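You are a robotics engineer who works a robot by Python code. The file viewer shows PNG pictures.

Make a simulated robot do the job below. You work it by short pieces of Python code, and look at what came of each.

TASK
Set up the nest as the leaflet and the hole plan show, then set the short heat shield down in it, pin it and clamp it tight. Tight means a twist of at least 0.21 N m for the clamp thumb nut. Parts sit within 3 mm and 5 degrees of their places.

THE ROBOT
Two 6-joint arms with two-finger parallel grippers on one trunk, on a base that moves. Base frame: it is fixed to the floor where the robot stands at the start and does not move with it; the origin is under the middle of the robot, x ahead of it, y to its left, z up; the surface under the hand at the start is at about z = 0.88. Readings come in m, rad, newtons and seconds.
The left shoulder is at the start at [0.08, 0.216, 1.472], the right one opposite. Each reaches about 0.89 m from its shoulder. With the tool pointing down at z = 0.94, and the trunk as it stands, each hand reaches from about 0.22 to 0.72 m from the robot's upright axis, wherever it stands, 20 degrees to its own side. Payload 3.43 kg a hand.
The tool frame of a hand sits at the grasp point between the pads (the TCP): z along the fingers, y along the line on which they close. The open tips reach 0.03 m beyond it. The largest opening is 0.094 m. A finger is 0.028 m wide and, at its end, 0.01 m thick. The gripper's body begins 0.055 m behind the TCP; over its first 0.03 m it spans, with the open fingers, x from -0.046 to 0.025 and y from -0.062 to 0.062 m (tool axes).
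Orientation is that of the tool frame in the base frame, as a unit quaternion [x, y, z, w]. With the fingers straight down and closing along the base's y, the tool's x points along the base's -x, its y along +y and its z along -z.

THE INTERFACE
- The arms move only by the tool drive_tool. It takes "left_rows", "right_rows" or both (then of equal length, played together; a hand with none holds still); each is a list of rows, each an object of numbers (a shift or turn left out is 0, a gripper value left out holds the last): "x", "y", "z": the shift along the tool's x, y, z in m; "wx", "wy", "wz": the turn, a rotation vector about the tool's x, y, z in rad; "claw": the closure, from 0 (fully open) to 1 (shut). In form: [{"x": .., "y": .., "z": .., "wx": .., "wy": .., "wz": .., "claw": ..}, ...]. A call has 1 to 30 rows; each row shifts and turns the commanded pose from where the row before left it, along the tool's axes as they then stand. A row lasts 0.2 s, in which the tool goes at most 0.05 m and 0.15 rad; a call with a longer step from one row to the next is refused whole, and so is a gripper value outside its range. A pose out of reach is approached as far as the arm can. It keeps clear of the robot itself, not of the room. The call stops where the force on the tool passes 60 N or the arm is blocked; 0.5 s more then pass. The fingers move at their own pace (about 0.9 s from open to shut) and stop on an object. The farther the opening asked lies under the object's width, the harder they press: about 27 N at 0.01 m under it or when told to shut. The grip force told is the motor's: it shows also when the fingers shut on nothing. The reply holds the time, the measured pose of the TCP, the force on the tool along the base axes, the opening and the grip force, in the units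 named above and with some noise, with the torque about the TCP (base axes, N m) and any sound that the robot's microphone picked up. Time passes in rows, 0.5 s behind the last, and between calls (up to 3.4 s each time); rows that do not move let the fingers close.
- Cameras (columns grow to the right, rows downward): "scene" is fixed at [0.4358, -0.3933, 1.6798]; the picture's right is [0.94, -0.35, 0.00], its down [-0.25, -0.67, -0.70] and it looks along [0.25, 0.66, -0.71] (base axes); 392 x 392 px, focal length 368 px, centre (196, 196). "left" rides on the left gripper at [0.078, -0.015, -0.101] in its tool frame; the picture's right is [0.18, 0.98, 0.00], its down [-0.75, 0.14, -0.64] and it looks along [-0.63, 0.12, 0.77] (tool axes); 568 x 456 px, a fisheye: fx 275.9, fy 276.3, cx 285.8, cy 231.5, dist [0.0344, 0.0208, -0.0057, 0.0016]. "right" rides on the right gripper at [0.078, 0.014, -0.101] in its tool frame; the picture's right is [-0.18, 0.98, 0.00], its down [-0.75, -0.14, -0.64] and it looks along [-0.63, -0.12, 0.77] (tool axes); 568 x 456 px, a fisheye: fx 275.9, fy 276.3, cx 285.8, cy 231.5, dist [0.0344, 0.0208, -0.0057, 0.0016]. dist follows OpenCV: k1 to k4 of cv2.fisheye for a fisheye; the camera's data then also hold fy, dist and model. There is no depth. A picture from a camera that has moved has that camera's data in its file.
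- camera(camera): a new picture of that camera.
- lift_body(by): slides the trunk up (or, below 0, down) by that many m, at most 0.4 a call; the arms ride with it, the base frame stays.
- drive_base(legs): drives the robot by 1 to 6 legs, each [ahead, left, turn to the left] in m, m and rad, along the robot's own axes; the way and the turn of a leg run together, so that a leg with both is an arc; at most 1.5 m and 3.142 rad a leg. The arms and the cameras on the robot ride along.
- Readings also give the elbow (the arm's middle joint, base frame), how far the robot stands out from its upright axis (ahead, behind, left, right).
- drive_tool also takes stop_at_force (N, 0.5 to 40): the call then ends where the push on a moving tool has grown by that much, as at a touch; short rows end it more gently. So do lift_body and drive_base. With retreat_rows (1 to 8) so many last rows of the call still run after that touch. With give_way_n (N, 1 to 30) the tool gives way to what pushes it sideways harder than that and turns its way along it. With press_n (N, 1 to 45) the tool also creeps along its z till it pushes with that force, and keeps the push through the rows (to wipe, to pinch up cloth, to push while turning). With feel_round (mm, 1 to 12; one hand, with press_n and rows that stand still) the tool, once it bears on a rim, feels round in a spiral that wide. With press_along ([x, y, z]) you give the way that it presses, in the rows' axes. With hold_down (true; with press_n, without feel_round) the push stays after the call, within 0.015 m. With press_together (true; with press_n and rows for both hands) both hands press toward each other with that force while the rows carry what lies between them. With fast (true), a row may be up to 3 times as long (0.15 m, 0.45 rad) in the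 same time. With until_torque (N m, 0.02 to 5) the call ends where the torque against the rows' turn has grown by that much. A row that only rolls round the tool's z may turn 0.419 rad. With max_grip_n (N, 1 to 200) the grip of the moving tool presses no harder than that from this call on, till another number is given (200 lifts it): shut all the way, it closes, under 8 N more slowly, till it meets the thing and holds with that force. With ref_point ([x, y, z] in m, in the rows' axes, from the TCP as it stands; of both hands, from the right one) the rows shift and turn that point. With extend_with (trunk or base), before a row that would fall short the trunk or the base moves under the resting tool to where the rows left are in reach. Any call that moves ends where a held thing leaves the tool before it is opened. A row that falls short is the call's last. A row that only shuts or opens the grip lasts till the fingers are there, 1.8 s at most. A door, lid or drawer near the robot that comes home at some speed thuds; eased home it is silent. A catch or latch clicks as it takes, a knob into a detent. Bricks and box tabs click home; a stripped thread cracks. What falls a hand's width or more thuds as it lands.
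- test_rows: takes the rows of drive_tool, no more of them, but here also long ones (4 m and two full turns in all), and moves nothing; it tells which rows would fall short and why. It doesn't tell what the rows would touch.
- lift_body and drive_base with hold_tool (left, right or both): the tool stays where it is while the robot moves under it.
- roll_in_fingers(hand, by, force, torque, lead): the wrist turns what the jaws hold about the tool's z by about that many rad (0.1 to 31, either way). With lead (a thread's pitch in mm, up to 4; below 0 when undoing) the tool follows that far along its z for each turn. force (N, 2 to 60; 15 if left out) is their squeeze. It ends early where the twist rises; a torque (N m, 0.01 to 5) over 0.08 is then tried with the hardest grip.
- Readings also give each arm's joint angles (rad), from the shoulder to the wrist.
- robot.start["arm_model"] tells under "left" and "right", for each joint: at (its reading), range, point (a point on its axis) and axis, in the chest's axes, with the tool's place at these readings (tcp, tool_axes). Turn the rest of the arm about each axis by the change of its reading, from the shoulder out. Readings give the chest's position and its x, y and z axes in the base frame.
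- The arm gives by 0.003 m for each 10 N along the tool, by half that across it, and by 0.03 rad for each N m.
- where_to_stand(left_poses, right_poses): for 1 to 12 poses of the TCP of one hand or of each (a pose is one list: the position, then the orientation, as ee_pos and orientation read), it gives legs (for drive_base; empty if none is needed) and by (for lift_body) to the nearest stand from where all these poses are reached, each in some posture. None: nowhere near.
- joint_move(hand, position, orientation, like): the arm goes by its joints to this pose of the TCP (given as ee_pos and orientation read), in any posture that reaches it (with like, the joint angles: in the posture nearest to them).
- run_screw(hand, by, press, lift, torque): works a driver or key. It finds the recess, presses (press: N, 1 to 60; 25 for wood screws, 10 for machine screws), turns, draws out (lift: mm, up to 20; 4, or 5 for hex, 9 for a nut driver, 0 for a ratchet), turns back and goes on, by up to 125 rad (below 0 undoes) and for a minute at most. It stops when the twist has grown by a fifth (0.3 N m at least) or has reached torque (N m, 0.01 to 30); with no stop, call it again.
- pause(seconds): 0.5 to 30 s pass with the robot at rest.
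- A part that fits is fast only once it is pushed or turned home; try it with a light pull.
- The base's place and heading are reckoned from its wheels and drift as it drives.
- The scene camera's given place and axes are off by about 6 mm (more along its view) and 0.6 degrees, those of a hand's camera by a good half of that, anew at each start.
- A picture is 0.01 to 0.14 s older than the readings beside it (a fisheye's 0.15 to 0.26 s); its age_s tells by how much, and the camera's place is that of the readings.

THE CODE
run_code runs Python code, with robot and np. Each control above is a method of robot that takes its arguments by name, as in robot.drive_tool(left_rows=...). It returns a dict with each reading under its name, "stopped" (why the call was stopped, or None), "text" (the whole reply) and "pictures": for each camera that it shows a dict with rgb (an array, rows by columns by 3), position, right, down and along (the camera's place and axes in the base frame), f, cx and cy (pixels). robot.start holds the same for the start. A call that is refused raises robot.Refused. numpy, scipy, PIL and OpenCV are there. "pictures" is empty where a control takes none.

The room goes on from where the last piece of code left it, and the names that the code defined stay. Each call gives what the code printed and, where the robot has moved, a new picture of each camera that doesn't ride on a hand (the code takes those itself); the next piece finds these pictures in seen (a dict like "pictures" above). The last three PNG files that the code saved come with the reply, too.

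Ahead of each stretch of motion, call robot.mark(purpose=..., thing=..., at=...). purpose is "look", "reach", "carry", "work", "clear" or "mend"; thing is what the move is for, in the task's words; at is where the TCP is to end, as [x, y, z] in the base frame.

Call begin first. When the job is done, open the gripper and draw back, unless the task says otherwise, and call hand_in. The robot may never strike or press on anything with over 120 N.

Request:
begin()

```text
The code runs in /workdir/runs/start0.
clock: 0.0
left_ee_pos: [0.3222, 0.3688, 1.0005]
left_orientation: [0.0, 1.0, 0.0, 0.001]
left_contact_force: [-0.9, 0.1, 1.0]
left_wrist_torque: [-0.02, 0.01, 0.02]
left_grip_width: 0.094
left_grasp_force: 0.0
left_joint angles: [0.565, -0.155, 0.0, 2.15, 0.002, -1.995, -0.564]
left_elbow: [0.0627, 0.2033, 1.1054]
right_ee_pos: [0.5293, 0.049, 1.0001]
right_orientation: [0.0, 1.0, 0.0, 0.0]
right_contact_force: [0.0, 0.3, -0.2]
right_wrist_torque: [0.01, 0.0, 0.04]
right_grip_width: 0.0939
right_grasp_force: 0.0
right_joint angles: [-0.532, 0.49, 0.0, 1.307, 0.0, -1.798, 0.532]
right_elbow: [0.2559, -0.1111, 1.1693]
trunk travel left (down, up): [-0.803, 0.037]
robot x, y, heading: [0.0009, 0.0025, 0.001]
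stands out: [0.581, 0.332, 0.431, 0.311]
chest position: [0.0004, -0.0004, 1.4701]
chest axes: [[1.0, 0.0, -0.0002], [0.0, 1.0, -0.0001], [0.0002, 0.0001, 1.0]]
at 0 s; pictures: scene
```

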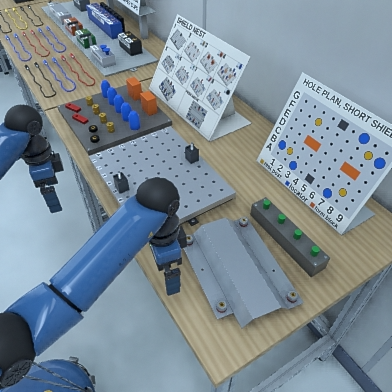

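```python
from PIL import Image
import cv2, os
print(robot.start.keys())
print(robot.start['arm_model'])
def save(p,name,s=2):
    im=Image.fromarray(p['rgb']); im=im.resize((im.width*s,im.height*s),Image.LANCZOS); im.save(name)
P={}
for c in ['scene','left','right']:
    r=robot.camera(camera=c)
    p=r['pictures'][c]; P[c]=p
    print(c,{k:v for k,v in p.items() if k!='rgb'})
    save(p,c+'0.png',3 if c=='scene' else 2)
print(r['text'])
```

```text
dict_keys(['stopped', 'text', 'clock', 'left_ee_pos', 'left_orientation', 'left_contact_force', 'left_wrist_torque', 'left_grip_width', 'left_grasp_force', 'left_joint angles', 'left_elbow', 'right_ee_pos', 'right_orientation', 'right_contact_force', 'right_wrist_torque', 'right_grip_width', 'right_grasp_force', 'right_joint angles', 'right_elbow', 'trunk travel left (down, up)', 'robot x, y, heading', 'stands out', 'chest position', 'chest axes', 'pictures', 'arm_model'])
{'left': {'at': [0.56584, -0.15464, 0.0, 2.15112, 0.00157, -1.99421, -0.56392], 'range': [[-1.8675, 1.8675], [-1.15192, 2.16421], [0.0, 0.0], [0.03491, 2.56563], [-2.86234, 2.86234], [-2.00713, 2.00713], [-3.00197, 3.00197]], 'point': [[0.0797, 0.2155, 0.1021], [0.0797, 0.2155, 0.0002], [0.0656, 0.2065, -0.1072], [0.0636, 0.2052, -0.3636], [0.1546, 0.263, -0.3553], [0.3206, 0.3685, -0.2661], [0.3208, 0.3685, -0.3361]], 'axis': [[-0.0002, -0.0001, 1.0], [0.5361, -0.8441, 0.0], [0.0, 0.0, 0.0], [0.5361, -0.8441, 0.0], [-0.7687, -0.4883, -0.4132], [0.5356, -0.8445, 0.0015], [-0.003, -0.0001, 1.0]], 'slides': [False, False, False, False, False, False, False], 'tcp': [0.3212, 0.3685, -0.4711], 'tool_axes': [[-1.0, -0.0012, -0.003], [-0.0012, 1.0, 0.0001], [0.003, 0.0001, -1.0]]}, 'right': {'at': [-0.53215, 0.49026, 0.0, 1.30812, 0.0, -1.79839, 0.53215], 'range':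 [[-1.8675, 1.8675], [-1.15192, 2.16421], [0.0, 0.0], [0.03491, 2.56563], [-2.86234, 2.86234], [-2.00713, 2.00713], [-3.00197, 3.00197]], 'point': [[0.0797, -0.2158, 0.1021], [0.0797, -0.2157, 0.0002], [0.1239, -0.1898, -0.0957], [0.255, -0.1126, -0.3021], [0.3475, -0.0581, -0.3152], [0.5288, 0.0486, -0.2664], [0.5288, 0.0486, -0.3364]], 'axis': [[0.0002, 0.0001, -1.0], [0.5073, -0.8617, 0.0], [0.0, 0.0, 0.0], [0.5073, -0.8617, 0.0], [0.8395, 0.4942, 0.2258], [0.5073, -0.8618, 0.0001], [0.0002, 0.0, -1.0]], 'slides': [False, False, False, False, False, False, False], 'tcp': [0.5288, 0.0486, -0.4714], 'tool_axes': [[-1.0, 0.0001, -0.0002], [0.0001, 1.0, 0.0], [0.0002, 0.0, -1.0]]}}
scene {'position': array([ 0.4358, -0.3933,  1.6798]), 'right': array([ 0.9369, -0.3495,  0.    ]), 'down': array([-0.2486, -0.6665, -0.7028]), 'along': array([ 0.2456,  0.6585, -0.7114]), 'f': 367.9, 'cx': 196.0, 'cy': 196.0, 'age_s': 0.103}
left {'position': array([0.2419, 0.3559, 1.1012]), 'right': array([-1.858e-01,  9.826e-01, -1.000e-04]), 'down': array([0.7516, 0.1421, 0.6443]), 'along': array([ 0.633 ,  0.1197, -0.7649]), 'f': 275.9, 'cx': 285.8, 'cy': 231.5, 'fy': 276.3, 'dist': array([ 0.0344,  0.0208, -0.0057,  0.0016]), 'model': 'fisheye', 'age_s': 0.25}
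right {'position': array([0.4512, 0.0633, 1.1003]), 'right': array([1.837e-01, 9.830e-01, 1.000e-04]), 'down': array([ 0.7529, -0.1408,  0.6429]), 'along': array([ 0.632 , -0.1179, -0.766 ]), 'f': 275.9, 'cx': 285.8, 'cy': 231.5, 'fy': 276.3, 'dist': array([ 0.0344,  0.0208, -0.0057,  0.0016]), 'model': 'fisheye', 'age_s': 0.213}
taken
at 0 s; pictures: scene0.png, left0.png, right0.png
```

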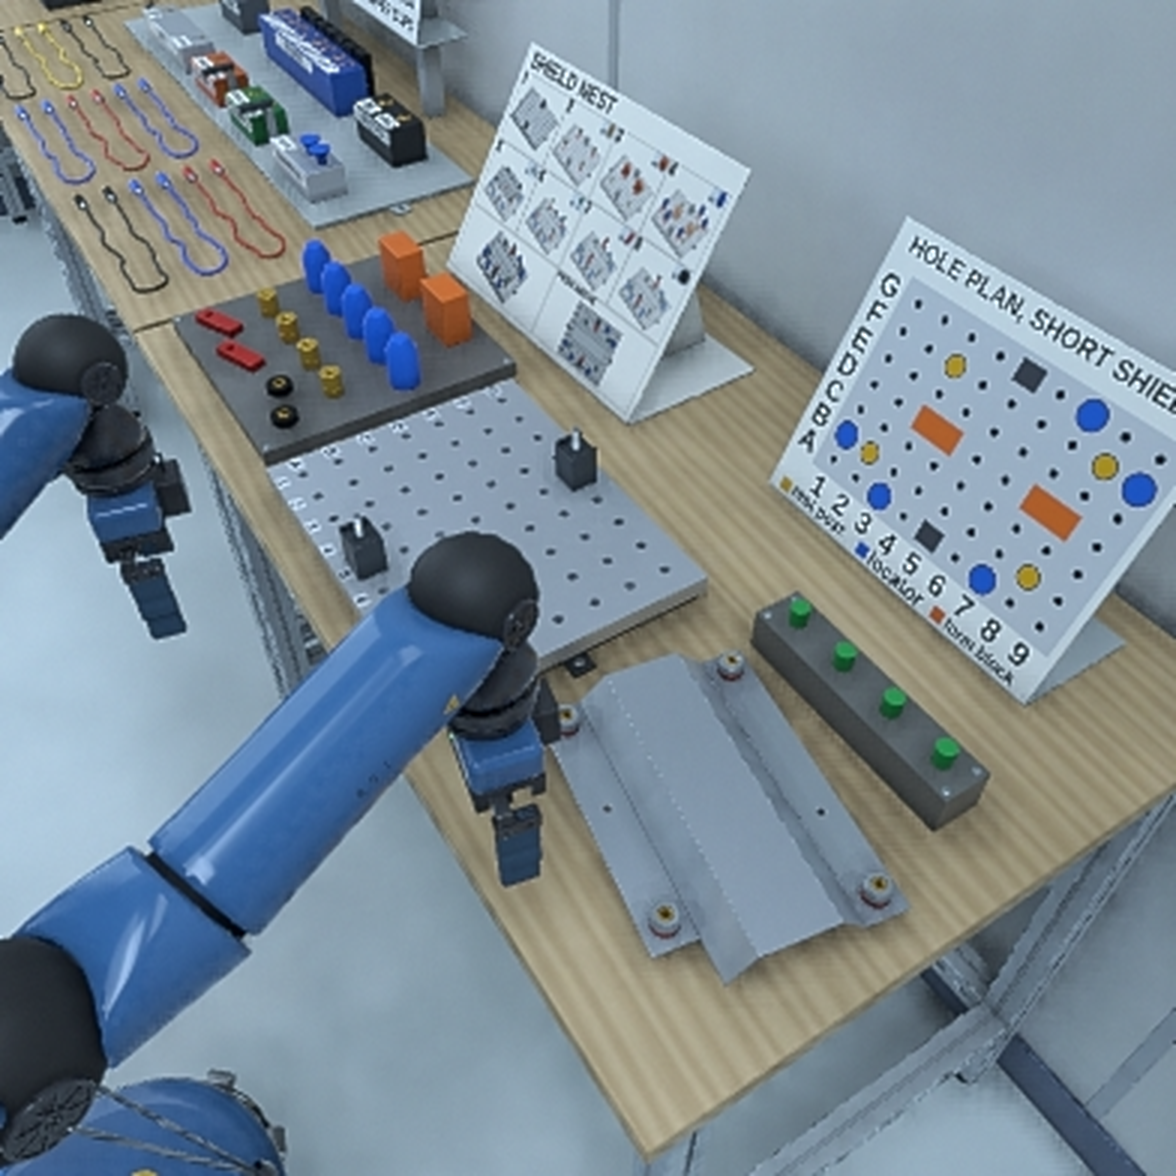

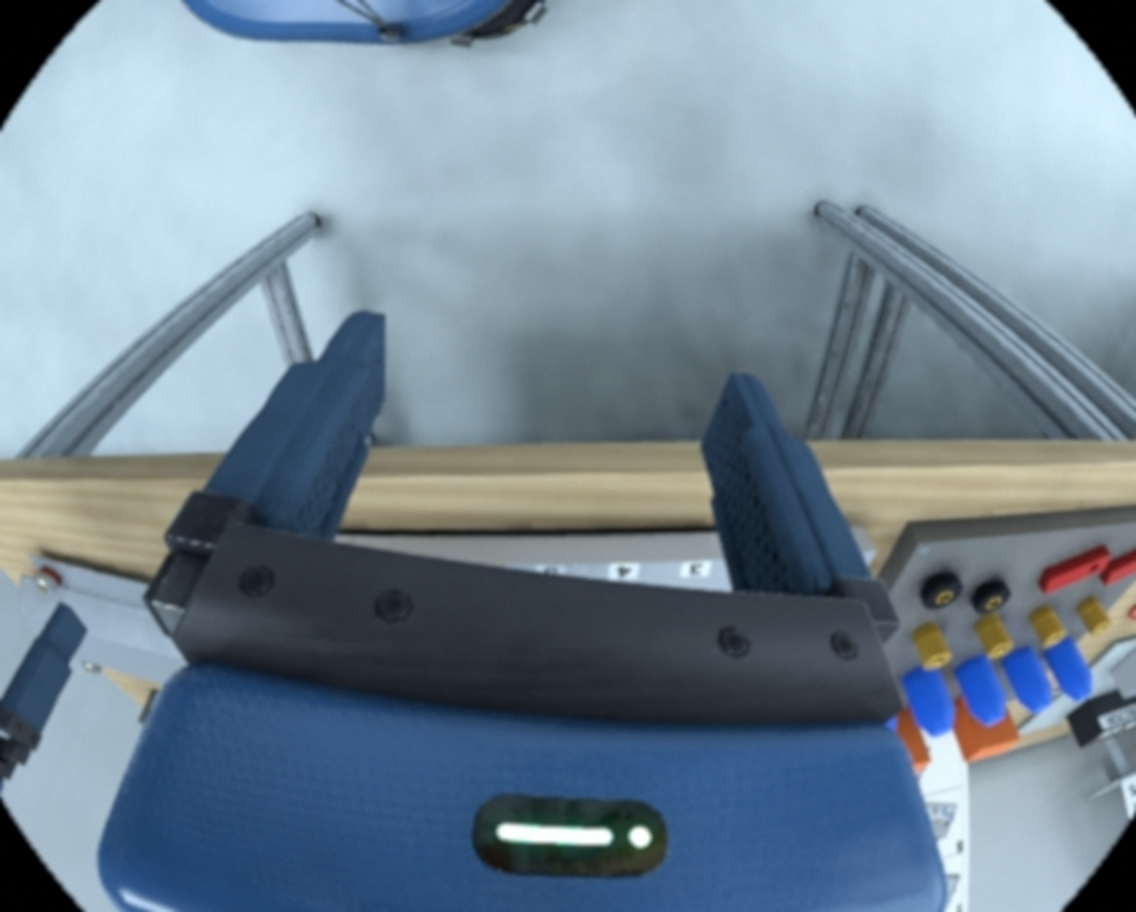

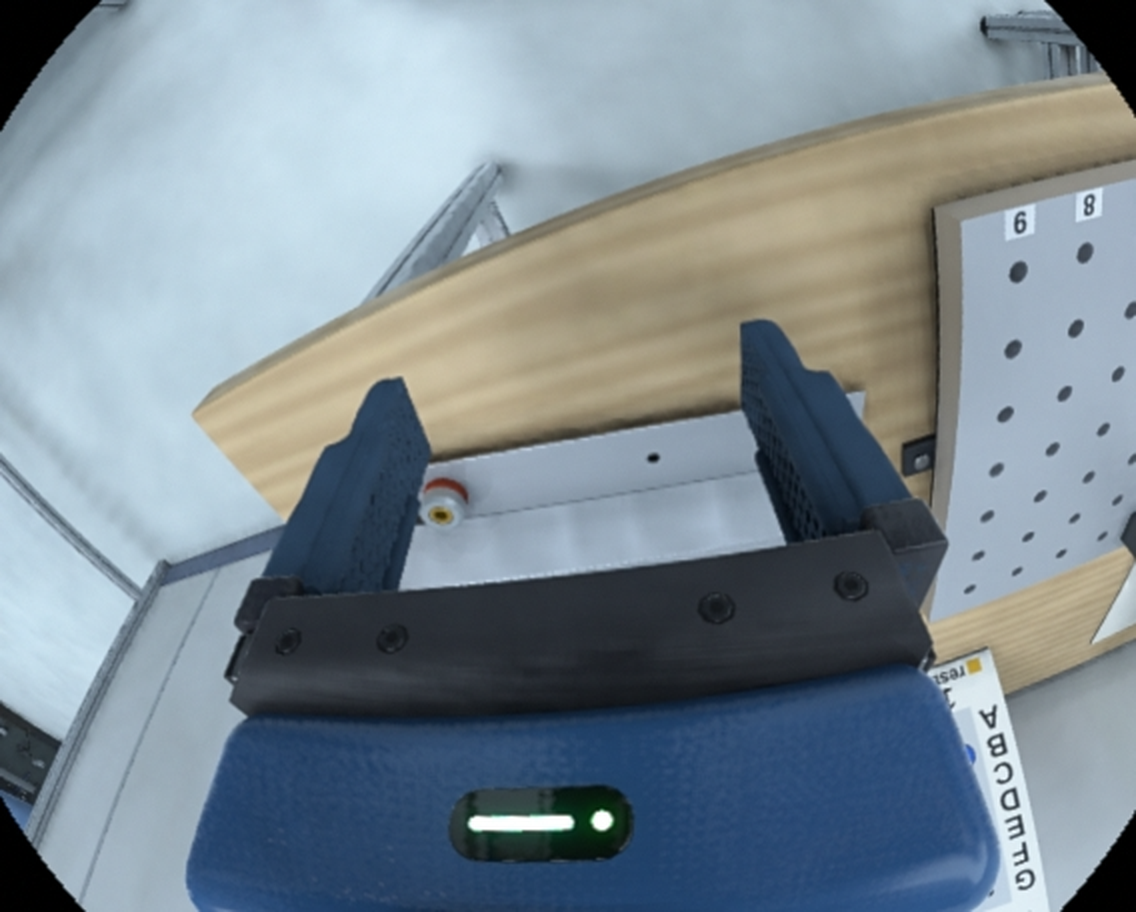

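```python
from scipy.spatial.transform import Rotation as Rot
def grab(c,n=1):
    acc=None
    for i in range(n):
        p=robot.camera(camera=c)['pictures'][c]
        acc=p['rgb'].astype(float) if acc is None else acc+p['rgb']
    p=dict(p); p['rgb']=np.clip(acc/n+0.5,0,255).astype(np.uint8); return p
def proj(p,X):
    X=np.atleast_2d(np.array(X,float)); d=X-np.array(p['position'])
    x=d@np.array(p['right']); y=d@np.array(p['down']); z=d@np.array(p['along'])
    if p.get('model')=='fisheye':
        r=np.hypot(x,y); th=np.arctan2(r,z); k=p['dist']
        td=th*(1+k[0]*th**2+k[1]*th**4+k[2]*th**6+k[3]*th**8)
        s=td/np.maximum(r,1e-12)
        return np.stack([p['cx']+p['f']*x*s,p['cy']+p['fy']*y*s],1)
    return np.stack([p['cx']+p['f']*x/z,p['cy']+p['f']*y/z],1)
def ray(p,u,v):
    if p.get('model')=='fisheye':
        a=(u-p['cx'])/p['f']; b=(v-p['cy'])/p['fy']; td=np.hypot(a,b); k=p['dist']; th=td
        for i in range(30):
            f=th*(1+k[0]*th**2+k[1]*th**4+k[2]*th**6+k[3]*th**8)-td
            th-=f/(1+3*k[0]*th**2+5*k[1]*th**4+7*k[2]*th**6+9*k[3]*th**8)
        s=np.sin(th)/max(td,1e-12); d=np.array([a*s,b*s,np.cos(th)])
    else:
        d=np.array([(u-p['cx'])/p['f'],(v-p['cy'])/p['f'],1.]); d/=np.linalg.norm(d)
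    return d[0]*np.array(p['right'])+d[1]*np.array(p['down'])+d[2]*np.array(p['along'])
def hit(p,u,v,z):
    d=ray(p,u,v); o=np.array(p['position']); return o+d*(z-o[2])/d[2]
def crop(p,box,s,name):
    im=Image.fromarray(p['rgb']).crop(box); im=im.resize((im.width*s,im.height*s),Image.BICUBIC); im.save(name)
S0=grab('scene',10)
crop(S0,(140,5,260,145),8,'a.png')
crop(S0,(250,65,392,240),7,'b.png')
crop(S0,(50,65,245,230),6,'c.png')
```

```text
at 0 s; pictures: a.png, b.png, c.png
```

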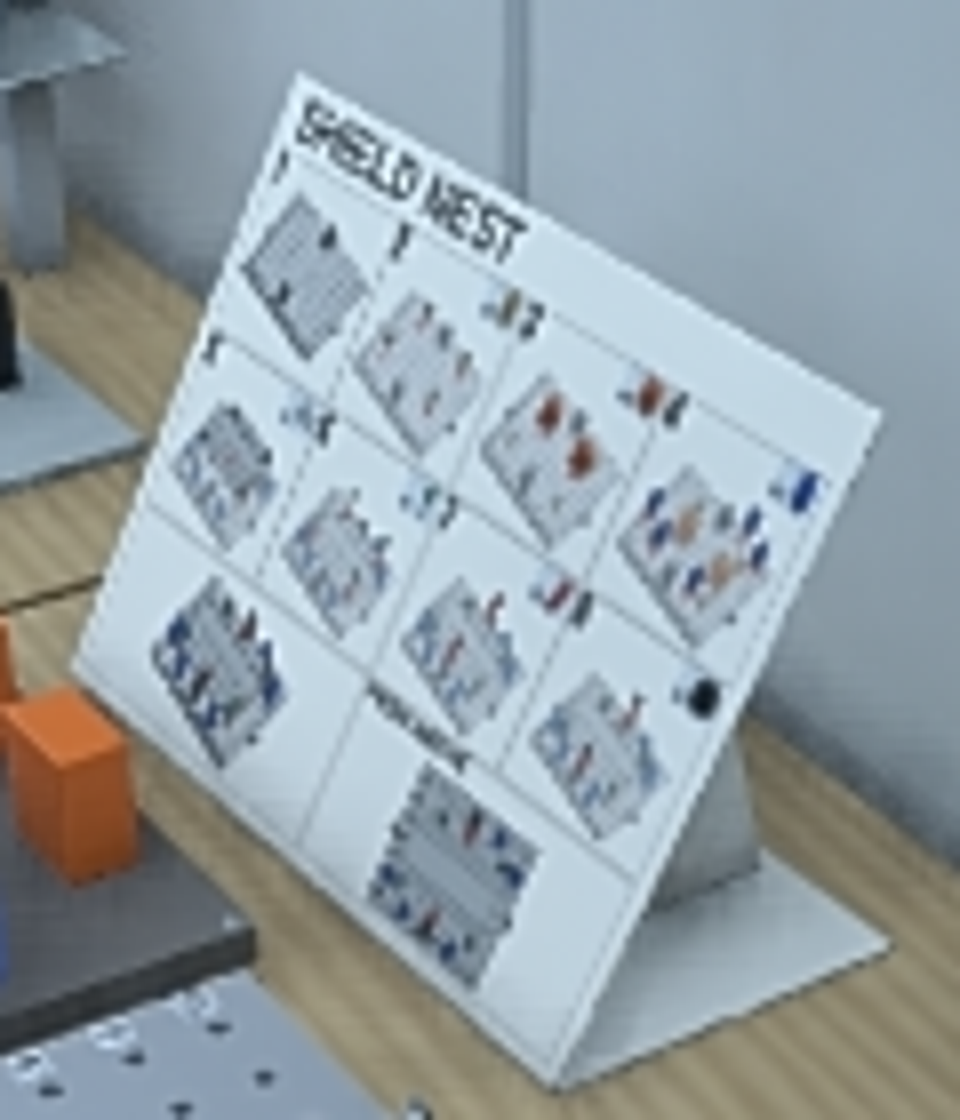

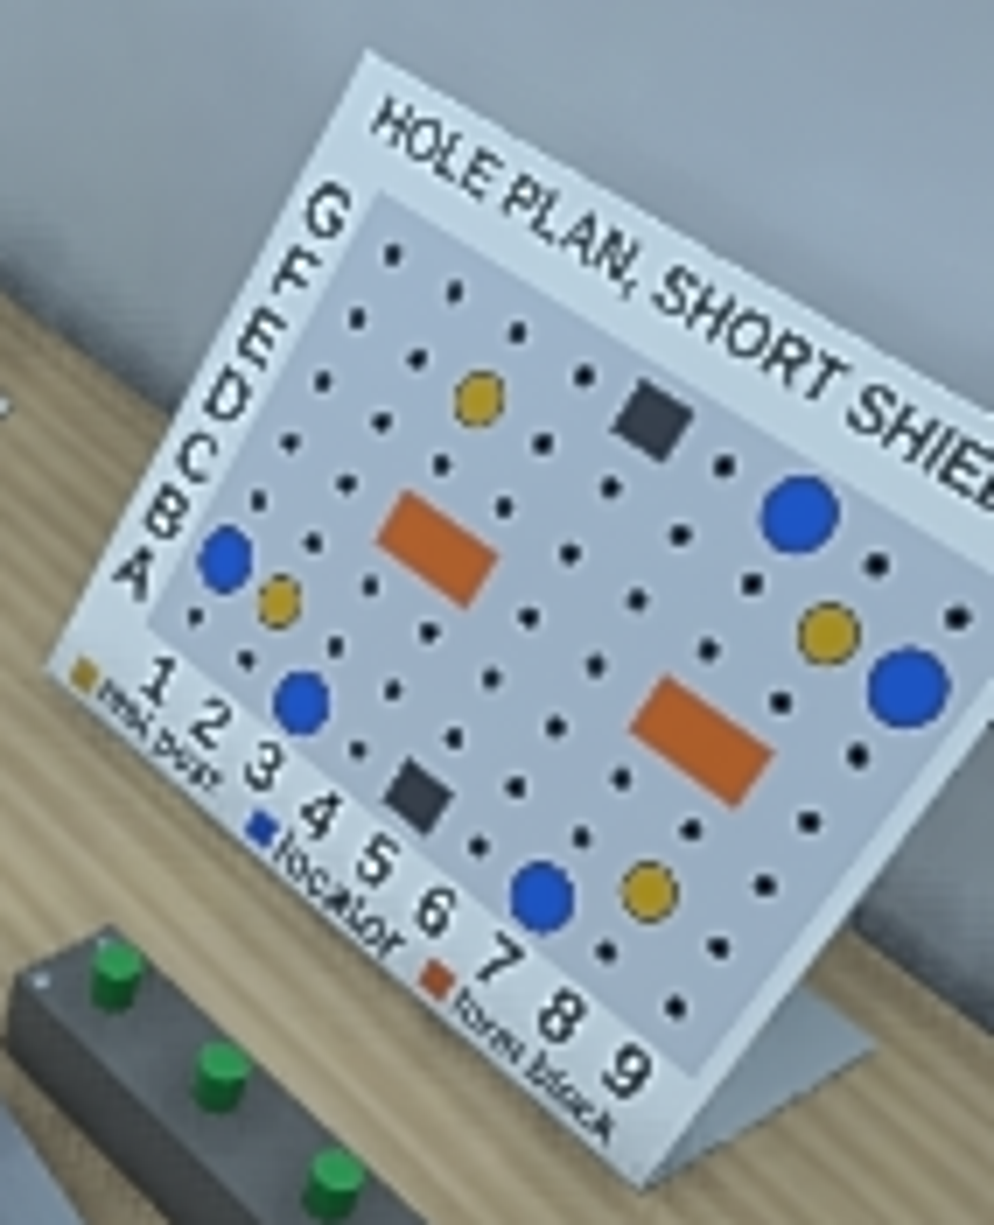

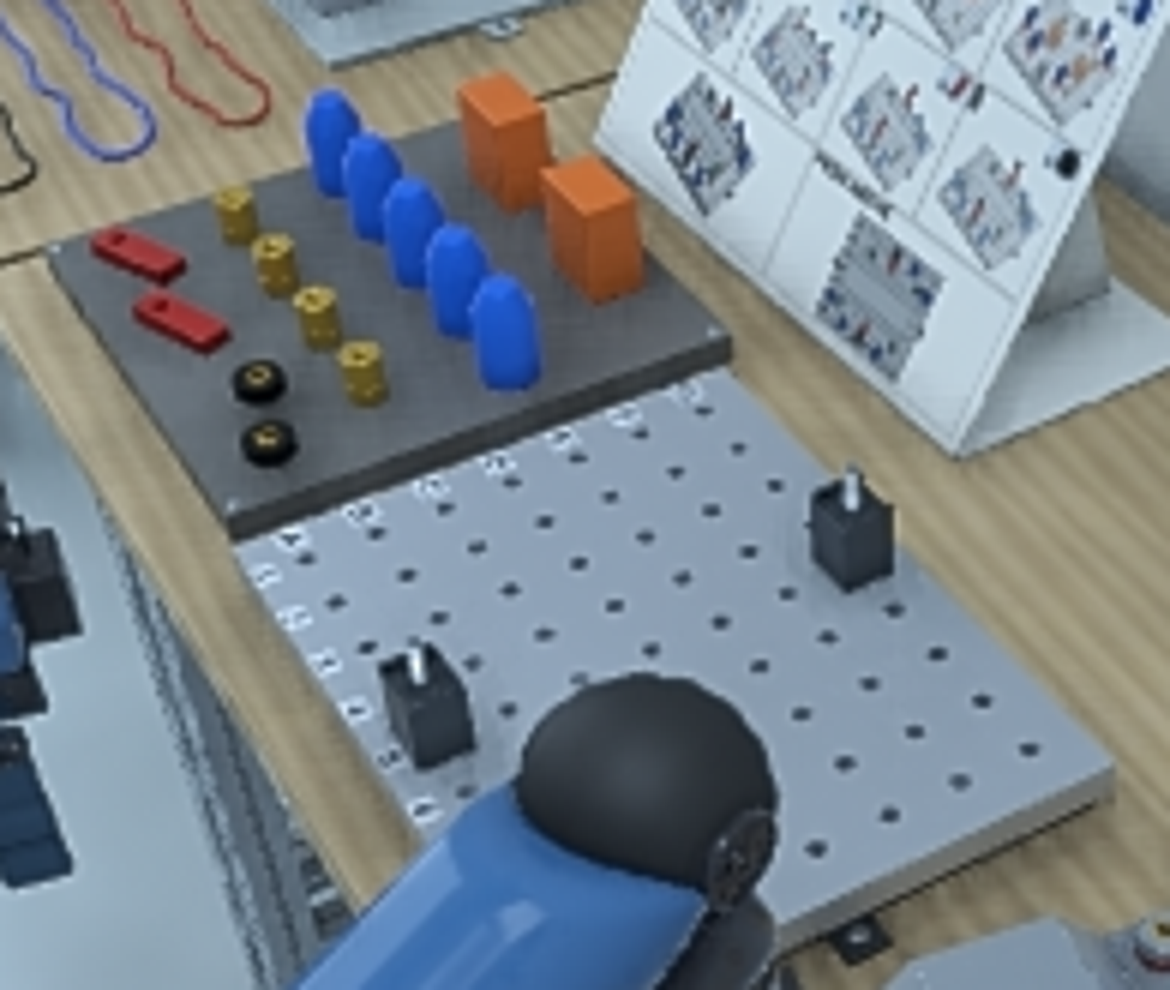

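```python
def topview(p,z,x0,x1,y0,y1,res,name=None,grid=0.05,marks=None):
    # picture: up = +x, left = +y
    xs=np.arange(x1,x0,-res); ys=np.arange(y1,y0,-res)
    X,Y=np.meshgrid(xs,ys,indexing='ij')
    uv=proj(p,np.stack([X.ravel(),Y.ravel(),np.full(X.size,z)],1)).astype(np.float32)
    im=cv2.remap(p['rgb'],uv[:,0].reshape(X.shape)-PO,uv[:,1].reshape(X.shape)-PO,cv2.INTER_CUBIC)
    im=np.ascontiguousarray(im)
    if grid:
        ov=im.copy()
        for gx in np.arange(np.ceil(x0/grid)*grid,x1,grid):
            r=int(round((x1-gx)/res)); cv2.line(ov,(0,r),(im.shape[1],r),(255,255,0),1)
        for gy in np.arange(np.ceil(y0/grid)*grid,y1,grid):
            c=int(round((y1-gy)/res)); cv2.line(ov,(c,0),(c,im.shape[0]),(255,255,0),1)
        im=cv2.addWeighted(ov,0.3,im,0.7,0)
        for gx in np.arange(np.ceil(x0/grid)*grid,x1,grid):
            r=int(round((x1-gx)/res)); cv2.putText(im,'%.3f'%gx,(2,r-2),0,0.4,(255,0,0),1)
        for gy in np.arange(np.ceil(y0/grid)*grid,y1,grid):
            c=int(round((y1-gy)/res)); cv2.putText(im,'%.3f'%gy,(c+2,12),0,0.4,(255,0,0),1)
    if marks is not None:
        for m in marks:
            cv2.drawMarker(im,(int(round((y1-m[1])/res)),int(round((x1-m[0])/res))),(255,0,255),cv2.MARKER_CROSS,9,1)
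    if name: Image.fromarray(im).save(name)
    return im
PO=0.5
topview(S0,0.88,0.35,1.05,-0.25,0.95,0.001,'a.png');
topview(P['right'],0.88,0.35,0.85,-0.25,0.55,0.0008,'b.png');
topview(P['left'],0.90,0.35,0.85,0.2,0.95,0.0008,'c.png');
```

```text
at 0 s; pictures: a.png, b.png, c.png
```

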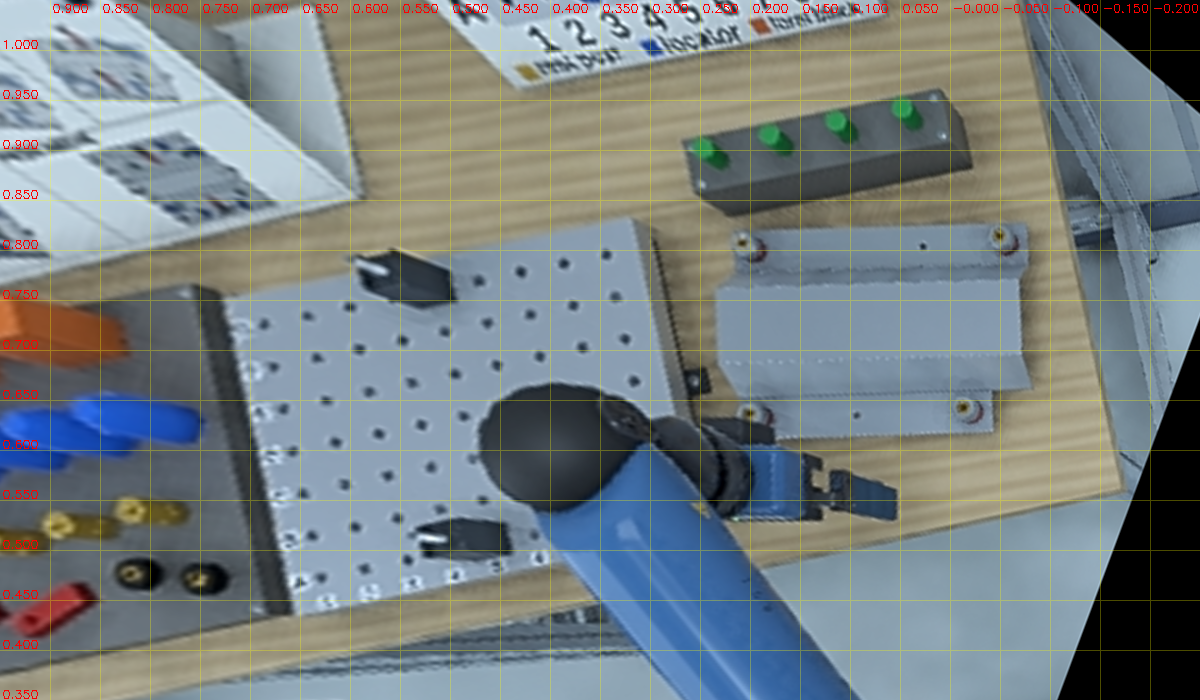

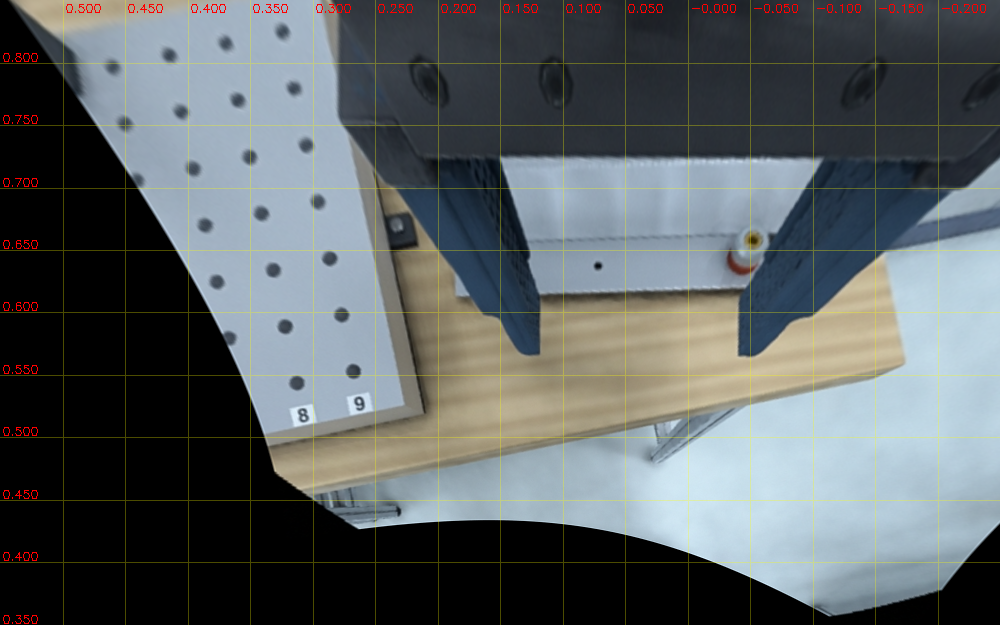

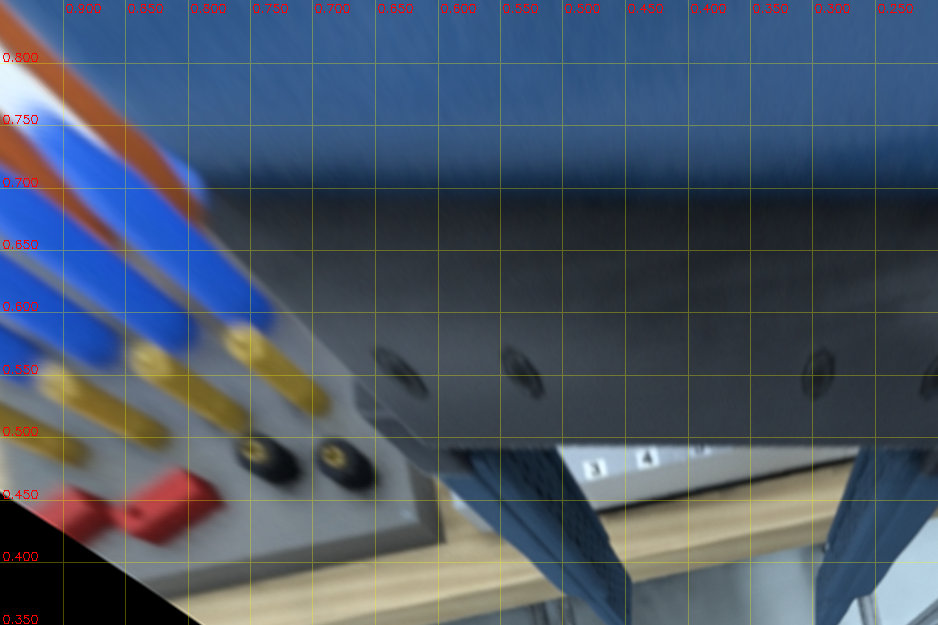

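```python
from scipy.optimize import least_squares
def darkblob(p,u,v,rad=4,pol=1):
    g=p['rgb'].astype(float).mean(2)*pol
    for it in range(3):
        ui,vi=int(u),int(v); r=int(np.ceil(rad))+2
        if ui-r<0 or vi-r<0 or ui+r>=g.shape[1] or vi+r>=g.shape[0]: return None
        w=g[vi-r:vi+r+1,ui-r:ui+r+1]; yy,xx=np.mgrid[vi-r:vi+r+1,ui-r:ui+r+1]+0.5
        d=np.hypot(xx-u,yy-v); bg=np.median(w[(d>rad)&(d<=rad+2)]); m=d<=rad
        c=bg-w[m].min(); 
        ww=np.clip(bg-w-0.25*c,0,None)*m
        if ww.sum()<=0: return None
        u=(ww*xx).sum()/ww.sum(); v=(ww*yy).sum()/ww.sum()
    return u,v,c
R0=grab('right',6)
# holes: (row index A=0, column 1..9) -> rough pixel
sc={(0,1):(307,557),(1,1):(376,533),(2,1):(444,508),(3,1):(511,482),(4,1):(577,457),(5,1):(640,433),(6,1):(703,410),(0,2):(336,602),(1,2):(407,575),(2,2):(477,547),(3,2):(545,521),(4,2):(610,496),(5,2):(675,471),(6,2):(738,448),
(0,3):(367,647),(1,3):(439,618),(2,3):(511,589),(3,3):(579,563),(4,3):(645,537),(5,3):(711,511),(6,3):(775,485),(2,4):(545,634),(3,4):(614,605),(4,4):(682,578),(5,4):(749,551),(3,5):(651,650),(4,5):(720,622),(5,5):(787,594),(4,6):(759,666),(5,6):(828,637),(6,6):(895,609),(4,7):(801,714),(5,7):(870,683),(6,7):(937,653),(4,8):(846,763),(5,8):(914,732),(6,8):(982,700),(3,9):(817,848),(4,9):(890,815),(5,9):(960,781),(6,9):(1030,749)}
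sco={k:darkblob(S0,50+v[0]/6,65+v[1]/6,2.6)[:2] for k,v in sc.items()}
rc={(0,9):(1018,271),(0,8):(1085,252),(1,9):(1013,349),(1,8):(1076,328),(2,9):(1005,414),(2,8):(1064,393),(2,7):(1118,374),(3,9):(996,470),(3,8):(1052,448),(3,7):(1103,429),(4,9):(987,516),(4,8):(1040,496),(4,7):(1088,477),(5,9):(978,555),(5,8):(1028,537),(5,7):(1074,518),(6,9):(969,589),(6,8):(1017,571),(6,7):(1061,553),(6,6):(1102,538)}
rco={k:darkblob(R0,v[0]/2,v[1]/2,6 if k[0]<3 else 4.5)[:2] for k,v in rc.items()}
def holeX(q,k):
    c,s=np.cos(q[3]),np.sin(q[3]); u=(k[0]-3)*q[4]; v=-(k[1]-5)*q[4]
    return np.array([q[0]+c*u-s*v,q[1]+s*u+c*v,q[2]])
def res(q):
    return np.concatenate([(proj(S0,[holeX(q,k) for k in sco])-np.array(list(sco.values()))).ravel(),(proj(R0,[holeX(q,k) for k in rco])-np.array(list(rco.values()))).ravel()])
o=least_squares(res,[0.63,0.45,0.9,0.2,0.04]); print(o.x,np.sqrt(np.mean(o.fun**2)))
for pitch in (0.04,0.042,0.045):
  for nm,pp,oo in (('scene',S0,sco),('right',R0,rco)):
    f=lambda q:(proj(pp,[holeX(list(q)+[pitch],k) for k in oo])-np.array(list(oo.values()))).ravel()
    o2=least_squares(f,[0.63,0.45,0.9,0.2]); print(pitch,nm,o2.x.round(4),np.sqrt(np.mean(o2.fun**2)).round(2))
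AM=robot.start['arm_model']
def fk(hand,q):
    m=AM[hand]; R=np.eye(3); t=np.zeros(3); pts=[]
    for i in range(7):
        a=np.array(m['axis'][i]); pnt=np.array(m['point'][i]); pts.append(R@pnt+t)
        if np.linalg.norm(a)<0.5: continue
        Ri=Rot.from_rotvec(a/np.linalg.norm(a)*(q[i]-m['at'][i])).as_matrix()
        t=R@(pnt-Ri@pnt)+t; R=R@Ri
    return R@np.array(m['tcp'])+t,R@np.array(m['tool_axes']).T,pts
def ik(hand,p,R,q0=None):
    m=AM[hand]; idx=[0,1,3,4,5,6]; q=np.array(m['at'] if q0 is None else q0,float)
    lo=np.array(m['range'])[idx,0]; hi=np.array(m['range'])[idx,1]
    def f(x):
        qq=q.copy(); qq[idx]=x; a,b,_=fk(hand,qq)
        return np.r_[a-p,0.2*Rot.from_matrix(b@R.T).as_rotvec()]
    o=least_squares(f,np.clip(q[idx],lo+1e-3,hi-1e-3),bounds=(lo,hi)); q[idx]=o.x
    return q,np.linalg.norm(o.fun)
def Rdown(yaw,pitch=0,roll=0):
    # yaw 0: tool x along -x; pitch>0 leans the fingers ahead
    return (Rot.from_euler('z',yaw)*Rot.from_euler('y',-pitch)*Rot.from_euler('x',roll)*Rot.from_quat([0,1,0,0])).as_matrix()
for dz in (0,-0.05,-0.1,-0.15):
  for z in (0.93,1.03):
    ok=[r for r in np.arange(0.15,0.72,0.01) if ik('left',np.array([0.0797+r,0.2155,z-1.47-dz]),Rdown(0))[1]<1e-4]
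    print(dz,z,round(min(ok),2),round(max(ok),2))
```

```text
[0.6325293  0.45355063 0.89703939 0.22976539 0.04416753] 2.5058798575378245
0.04 scene [0.6193 0.4217 0.9394 0.2061] 0.2
0.04 right [0.6242 0.4212 0.9095 0.2059] 0.08
0.042 scene [0.6285 0.4624 0.9023 0.2061] 0.2
0.042 right [0.6329 0.4391 0.9    0.2059] 0.08
0.045 scene [0.6422 0.5235 0.8468 0.2061] 0.2
0.045 right [0.6459 0.4659 0.8857 0.2059] 0.08
0 0.93 0.15 0.59
0 1.03 0.15 0.64
-0.05 0.93 0.15 0.62
-0.05 1.03 0.53 0.65
-0.1 0.93 0.15 0.64
-0.1 1.03 0.59 0.67
-0.15 0.93 0.53 0.65
-0.15 1.03 0.62 0.67
at 0 s; pictures: none, as the robot has not moved
```

```python
rs=np.arange(0.2,0.70,0.025)
print('      '+' '.join('%5.3f'%r for r in rs))
for h in (-0.62,-0.58,-0.54,-0.5,-0.47,-0.44,-0.41,-0.38):
    row=[]
    for r in rs:
        q,e=ik('left',np.array([0.0797+r,0.2155,h]),Rdown(0))
        row.append('%5.2f'%q[5] if e<1e-4 else '  -  ')
    print(h,' '.join(row))
# rough places from the scene camera, shifted so that its plate agrees with the right camera's (pitch 40 mm)
off=np.array([0.6242,0.4212,0.9095])-np.array([0.6193,0.4217,0.9394])
S0c=dict(S0); S0c['position']=S0['position']+off
TH=0.206; U=np.array([np.cos(TH),np.sin(TH),0]); V=np.array([-np.sin(TH),np.cos(TH),0]); C0=np.array([0.6242,0.4212,0])
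def uv(X): return np.array([(X-C0)@U,(X-C0)@V,X[2]]).round(3)
for nm,(a,b,z) in dict(post1=(331,391,0.91),post4=(268,311,0.91),loc1=(403,380,.91),loc5=(317,283,.91),blk1=(447,330,.91),blk2=(402,285,.91),nut1=(284,417,.915),nut2=(279,386,.915),strap1=(240,355,.915),strap2=(219,322,.915),pin1=(799,607,.94),pin4=(945,748,.94),shield=(728,800,.92),leafL=(449,270,.885),leafR=(630,420,.885),planL=(773,480,.885),planR=(1025,702,.885),edge=(650,1158,.88),edge2=(137,332,.88)).items():
    X=hit(S0c,a/3,b/3,z); print(nm,X.round(3),uv(X))
```

```text
0.200 0.225 0.250 0.275 0.300 0.325 0.350 0.375 0.400 0.425 0.450 0.475 0.500 0.525 0.550 0.575 0.600 0.625 0.650 0.675
-0.62 -1.47 -1.49 -1.51 -1.52 -1.53 -1.53 -1.52 -1.51 -1.49 -1.47 -1.44 -1.39 -1.33 -1.24   -     -     -     -     -     -  
-0.58 -1.59 -1.61 -1.63 -1.64 -1.65 -1.65 -1.65 -1.64 -1.62 -1.60 -1.57 -1.54 -1.49 -1.43 -1.34   -     -     -     -     -  
-0.54 -1.71 -1.74 -1.76 -1.77 -1.78 -1.78 -1.77 -1.76 -1.75 -1.73 -1.70 -1.67 -1.63 -1.58 -1.51 -1.41   -     -     -     -  
-0.5 -1.84 -1.87 -1.89 -1.90 -1.90 -1.90 -1.90 -1.89 -1.87 -1.85 -1.82 -1.79 -1.75 -1.70 -1.65 -1.57 -1.46   -     -     -  
-0.47 -1.95 -1.97 -1.99 -2.00 -2.00 -2.00 -1.99 -1.98 -1.96 -1.94 -1.91 -1.88 -1.84 -1.79 -1.74 -1.67 -1.58 -1.42   -     -  
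-0.44   -     -     -     -     -     -     -     -     -     -   -2.00 -1.97 -1.93 -1.88 -1.83 -1.76 -1.68 -1.56   -     -  
-0.41   -     -     -     -     -     -     -     -     -     -     -     -     -   -1.96 -1.91 -1.85 -1.77 -1.67 -1.47   -  
-0.38   -     -     -     -     -     -     -     -     -     -     -     -     -     -   -1.99 -1.93 -1.85 -1.76 -1.61   -  
post1 [0.531 0.691 0.91 ] [-0.036  0.283  0.91 ]
post4 [0.491 0.888 0.91 ] [-0.035  0.485  0.91 ]
loc1 [0.614 0.683 0.91 ] [0.043 0.259 0.91 ]
loc5 [0.561 0.935 0.91 ] [0.043 0.515 0.91 ]
blk1 [0.69  0.768 0.91 ] [0.135 0.326 0.91 ]
blk2 [0.663 0.891 0.91 ] [0.134 0.452 0.91 ]
nut1 [0.472 0.653 0.915] [-0.101  0.258  0.915]
nut2 [0.477 0.714 0.915] [-0.084  0.317  0.915]
strap1 [0.444 0.793 0.915] [-0.1    0.401  0.915]
strap2 [0.43  0.875 0.915] [-0.097  0.484  0.915]
pin1 [0.853 0.176 0.94 ] [ 0.174 -0.287  0.94 ]
pin4 [ 0.888 -0.002  0.94 ] [ 0.172 -0.468  0.94 ]
shield [0.714 0.025 0.92 ] [ 0.007 -0.406  0.92 ]
leafL [0.74  0.951 0.885] [0.222 0.495 0.885]
leafR [0.845 0.551 0.885] [0.242 0.082 0.885]
planL [0.949 0.398 0.885] [ 0.313 -0.089  0.885]
planR [1.017 0.046 0.885] [ 0.308 -0.447  0.885]
edge [ 0.562 -0.183  0.88 ] [-0.184 -0.578  0.88 ]
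edge2 [0.329 0.948 0.88 ] [-0.181  0.576  0.88 ]
at 0 s; pictures: none, as the robot has not moved
```

```python
lc=np.array([[140+72/8,5+667/8],[140+555/8,5+1090/8],[140+883/8,5+410/8],[140+299/8,5+71/8]])
def leaf(q):
    o=np.array([q[0],q[1],0.882]); a=np.array([np.sin(q[2]),-np.cos(q[2]),0]); b=np.array([np.cos(q[2])*np.sin(q[3]),np.sin(q[2])*np.sin(q[3]),np.cos(q[3])])
    return np.array([o,o+a*q[4],o+a*q[4]+b*q[5],o+b*q[5]])
o=least_squares(lambda q:(proj(S0c,leaf(q))-lc).ravel(),[0.74,0.95,0.25,0.4,0.41,0.3]); print(o.x,o.fun.round(1)); LF=leaf(o.x); print([uv(x) for x in LF])
def planeview(p,o,a,b,W,H,res,name=None):
    A,B=np.meshgrid(np.arange(0,W,res),np.arange(H,0,-res))
    X=o+A.ravel()[:,None]*a+B.ravel()[:,None]*b
    q=proj(p,X).astype(np.float32)
    im=cv2.remap(p['rgb'],q[:,0].reshape(A.shape)-PO,q[:,1].reshape(A.shape)-PO,cv2.INTER_CUBIC)
    if name: Image.fromarray(im).save(name)
    return im
a=(LF[1]-LF[0]);W=np.linalg.norm(a);a/=W;b=LF[3]-LF[0];H=np.linalg.norm(b);b/=H
planeview(S0c,LF[0],a,b,W,H,0.0004,'a.png')
CAM={'left':dict(p=np.array([0.078,-0.015,-0.101])),'right':dict(p=np.array([0.078,0.014,-0.101]))}
for h in CAM:
    r=robot.camera(camera=h); p=r['pictures'][h]; print(r.keys())
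    Rt=Rot.from_quat(robot.start[h+'_orientation']).as_matrix(); t=np.array(robot.start[h+'_ee_pos'])
    CAM[h]['R']=Rt.T@np.array([p['right'],p['down'],p['along']]).T; CAM[h]['p']=Rt.T@(p['position']-t); print(CAM[h])
def simcam(h,t,R):
    p=dict(P[h]); M=R@CAM[h]['R']; p['position']=t+R@CAM[h]['p']; p['right'],p['down'],p['along']=M.T; return p
def W3(u,v,z): return C0+u*U+v*V+np.array([0,0,z])
ims=[]
for (u,v,z,pit) in ((0.2,0.30,1.14,0.87),(0.2,0.30,1.17,0.8)):
    p=simcam('left',W3(u,v,z),Rdown(TH+0.04,pit)); im=P['left']['rgb'].copy()
    for i in np.linspace(0,1,5):
        cv2.polylines(im,[proj(p,[LF[0]+a*W*i+b*H*j for j in np.linspace(0,1,20)]).astype(np.int32)],False,(255,0,0),1)
    for j in (0,0.3,0.6,0.9,1):
        cv2.polylines(im,[proj(p,[LF[0]+a*W*i+b*H*j for i in np.linspace(0,1,20)]).astype(np.int32)],False,(255,0,0),1)
    ims.append(im)
Image.fromarray(np.hstack(ims)).save('b.png')
```

```text
[0.74286233 0.96961677 0.22966545 0.51007706 0.43170413 0.30164493] [ 0.1  0.  -0.1 -0.   0.1 -0.  -0.1  0. ]
[array([0.228, 0.513, 0.882]), array([0.239, 0.081, 0.882]), array([0.386, 0.084, 1.145]), array([0.376, 0.516, 1.145])]
dict_keys(['stopped', 'text', 'taken', 'pictures'])
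{'p': array([ 0.08009844, -0.0129    , -0.1008604 ]), 'R': array([[ 1.85799828e-01, -7.52887096e-01, -6.31468936e-01],
       [ 9.82600000e-01,  1.42100000e-01,  1.19700000e-01],
       [-2.71599828e-04, -6.42795513e-01,  7.66164469e-01]])}
dict_keys(['stopped', 'text', 'taken', 'pictures'])
{'p': array([ 0.0781,  0.0143, -0.1002]), 'R': array([[-1.837e-01, -7.529e-01, -6.320e-01],
       [ 9.830e-01, -1.408e-01, -1.179e-01],
       [-1.000e-04, -6.429e-01,  7.660e-01]])}
at 0 s; pictures: a.png, b.png
```

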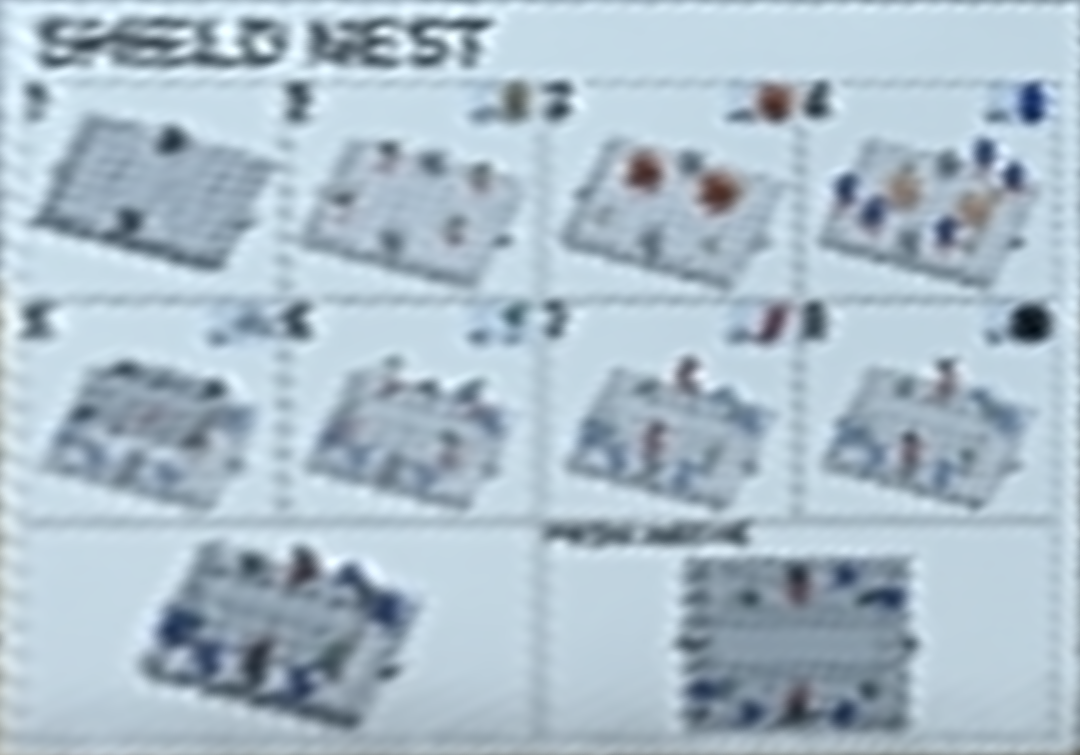

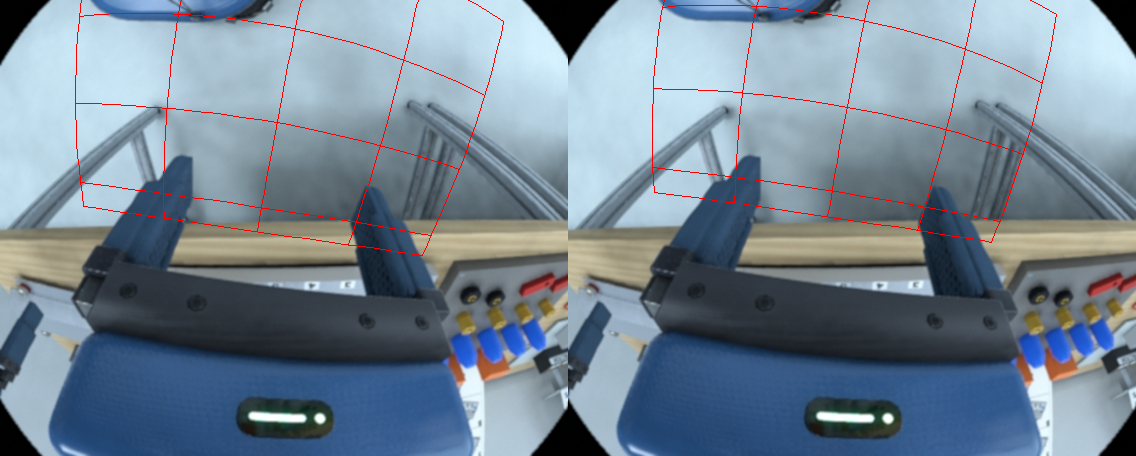

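```python
for i in range(4):
    r=robot.camera(camera='left'); p=r['pictures']['left']; print(p['position'],p['along'],p['age_s'])
ST=dict(robot.start); LOG=[]
def upd(r,show=True):
    global ST
    ST=dict(ST); ST.update({k:v for k,v in r.items() if k!='pictures'}); LOG.append({k:v for k,v in r.items() if k!='pictures'})
    if show: print(r['text'])
    return r
def pose(h): return np.array(ST[h+'_ee_pos']),Rot.from_quat(ST[h+'_orientation']).as_matrix()
from scipy.spatial.transform import Slerp
from scipy.interpolate import PchipInterpolator
def path(p0,R0,wps,step=0.04,astep=0.13,n=None,ease=True):
    # wps: list of (p,R); smooth path through them, as a list of poses
    ps=[np.array(p0)]+[np.array(w[0],float) for w in wps]; Rs=[R0]+[w[1] for w in wps]
    L=[0]
    for i in range(1,len(ps)):
        L.append(L[-1]+max(np.linalg.norm(ps[i]-ps[i-1])/step,Rot.from_matrix(Rs[i]@Rs[i-1].T).magnitude()/astep,1e-3))
    f=PchipInterpolator(L,np.array(ps)); sl=Slerp(L,Rot.from_matrix(Rs))
    N=n or max(1,int(np.ceil(L[-1]))+(1 if ease and L[-1]>1.5 else 0))
    while True:
        s=np.arange(1,N+1)/N
        if ease and N>3:
            w=np.ones(N); w[0]=0.55; w[-1]=0.45; s=np.cumsum(w)/w.sum()
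        s=np.clip(s*L[-1],0,L[-1]); out=[(f(x),sl(x).as_matrix()) for x in s]
        pp=[(ps[0],R0)]+out
        if all(np.linalg.norm(pp[i+1][0]-pp[i][0])<0.049 and Rot.from_matrix(pp[i+1][1]@pp[i][1].T).magnitude()<0.148 for i in range(N)): return out
        N+=1
def torows(p0,R0,poses,claw=None):
    rows=[]; p,R=p0,R0
    for i,(q,S) in enumerate(poses):
        d=R.T@(q-p); w=Rot.from_matrix(R.T@S).as_rotvec()
        row=dict(x=float(d[0]),y=float(d[1]),z=float(d[2]),wx=float(w[0]),wy=float(w[1]),wz=float(w[2]))
        rows.append(row); p,R=q,S
    if claw is not None:
        if isinstance(claw,dict):
            for k,v in claw.items(): rows[k]['claw']=float(v)
        else: rows[0]['claw']=float(claw)
    return rows
def clawfor(w): return float(np.clip(1-w/0.094,0,1))
def brief(h):
    p,R=pose(h); rv=Rot.from_matrix(R@Rdown(TH).T).as_rotvec()
    print(h,'uvz',np.r_[(p-C0)@U,(p-C0)@V,p[2]].round(4),'rot',rv.round(3),'F',ST[h+'_contact_force'],'T',ST[h+'_wrist_torque'],'w',ST[h+'_grip_width'],'g',ST[h+'_grasp_force'],'chest',ST['chest position'][2],'stop',ST['stopped'])
def go(plans,test=False,**kw):
    # plans: hand -> dict(wps=..., claw=..., step=...)
    st={h:pose(h) for h in plans}
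    mk=lambda h,n=None:path(*st[h],plans[h]['wps'],plans[h].get('step',0.04),plans[h].get('astep',0.13),n)
    ps={h:mk(h) for h in plans}; n=max(len(v) for v in ps.values()); ps={h:(v if len(v)==n else mk(h,n)) for h,v in ps.items()}
    args={h+'_rows':torows(*st[h],ps[h],plans[h].get('claw')) for h in plans}
    if test: print(n,robot.test_rows(**args)['text']); return
    r=upd(robot.drive_tool(**args,**kw),False)
    extra=[l for l in r['text'].split('\n') if not l.startswith(('left_','right_','clock','trunk travel','robot x','stands out','chest '))]
    if extra: print(extra)
    for h in plans: brief(h)
    return r
print(robot.test_rows(left_rows=[dict(z=-0.03)])['text'])
```

```text
[0.2419 0.3559 1.1012] [ 0.633   0.1197 -0.7649] 0.25
[0.2419 0.3559 1.1012] [ 0.633   0.1197 -0.7649] 0.25
[0.2419 0.3559 1.1012] [ 0.633   0.1197 -0.7649] 0.25
[0.2419 0.3559 1.1012] [ 0.633   0.1197 -0.7649] 0.25
left hand would fall short: row 1 (row 1: joint 5 at its end (1 is at the shoulder); short by 0.024 m and 0.0 rad; no clear posture reaches the last pose from here; it does with the base -0.2 m ahead and 0.0 to the left; it does with the tool turned by [0.262, 0.0, 0.0] rad about the base axes; with extend_with the robot looks for a place from which the rows are in reach)
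at 0 s; pictures: scene
```

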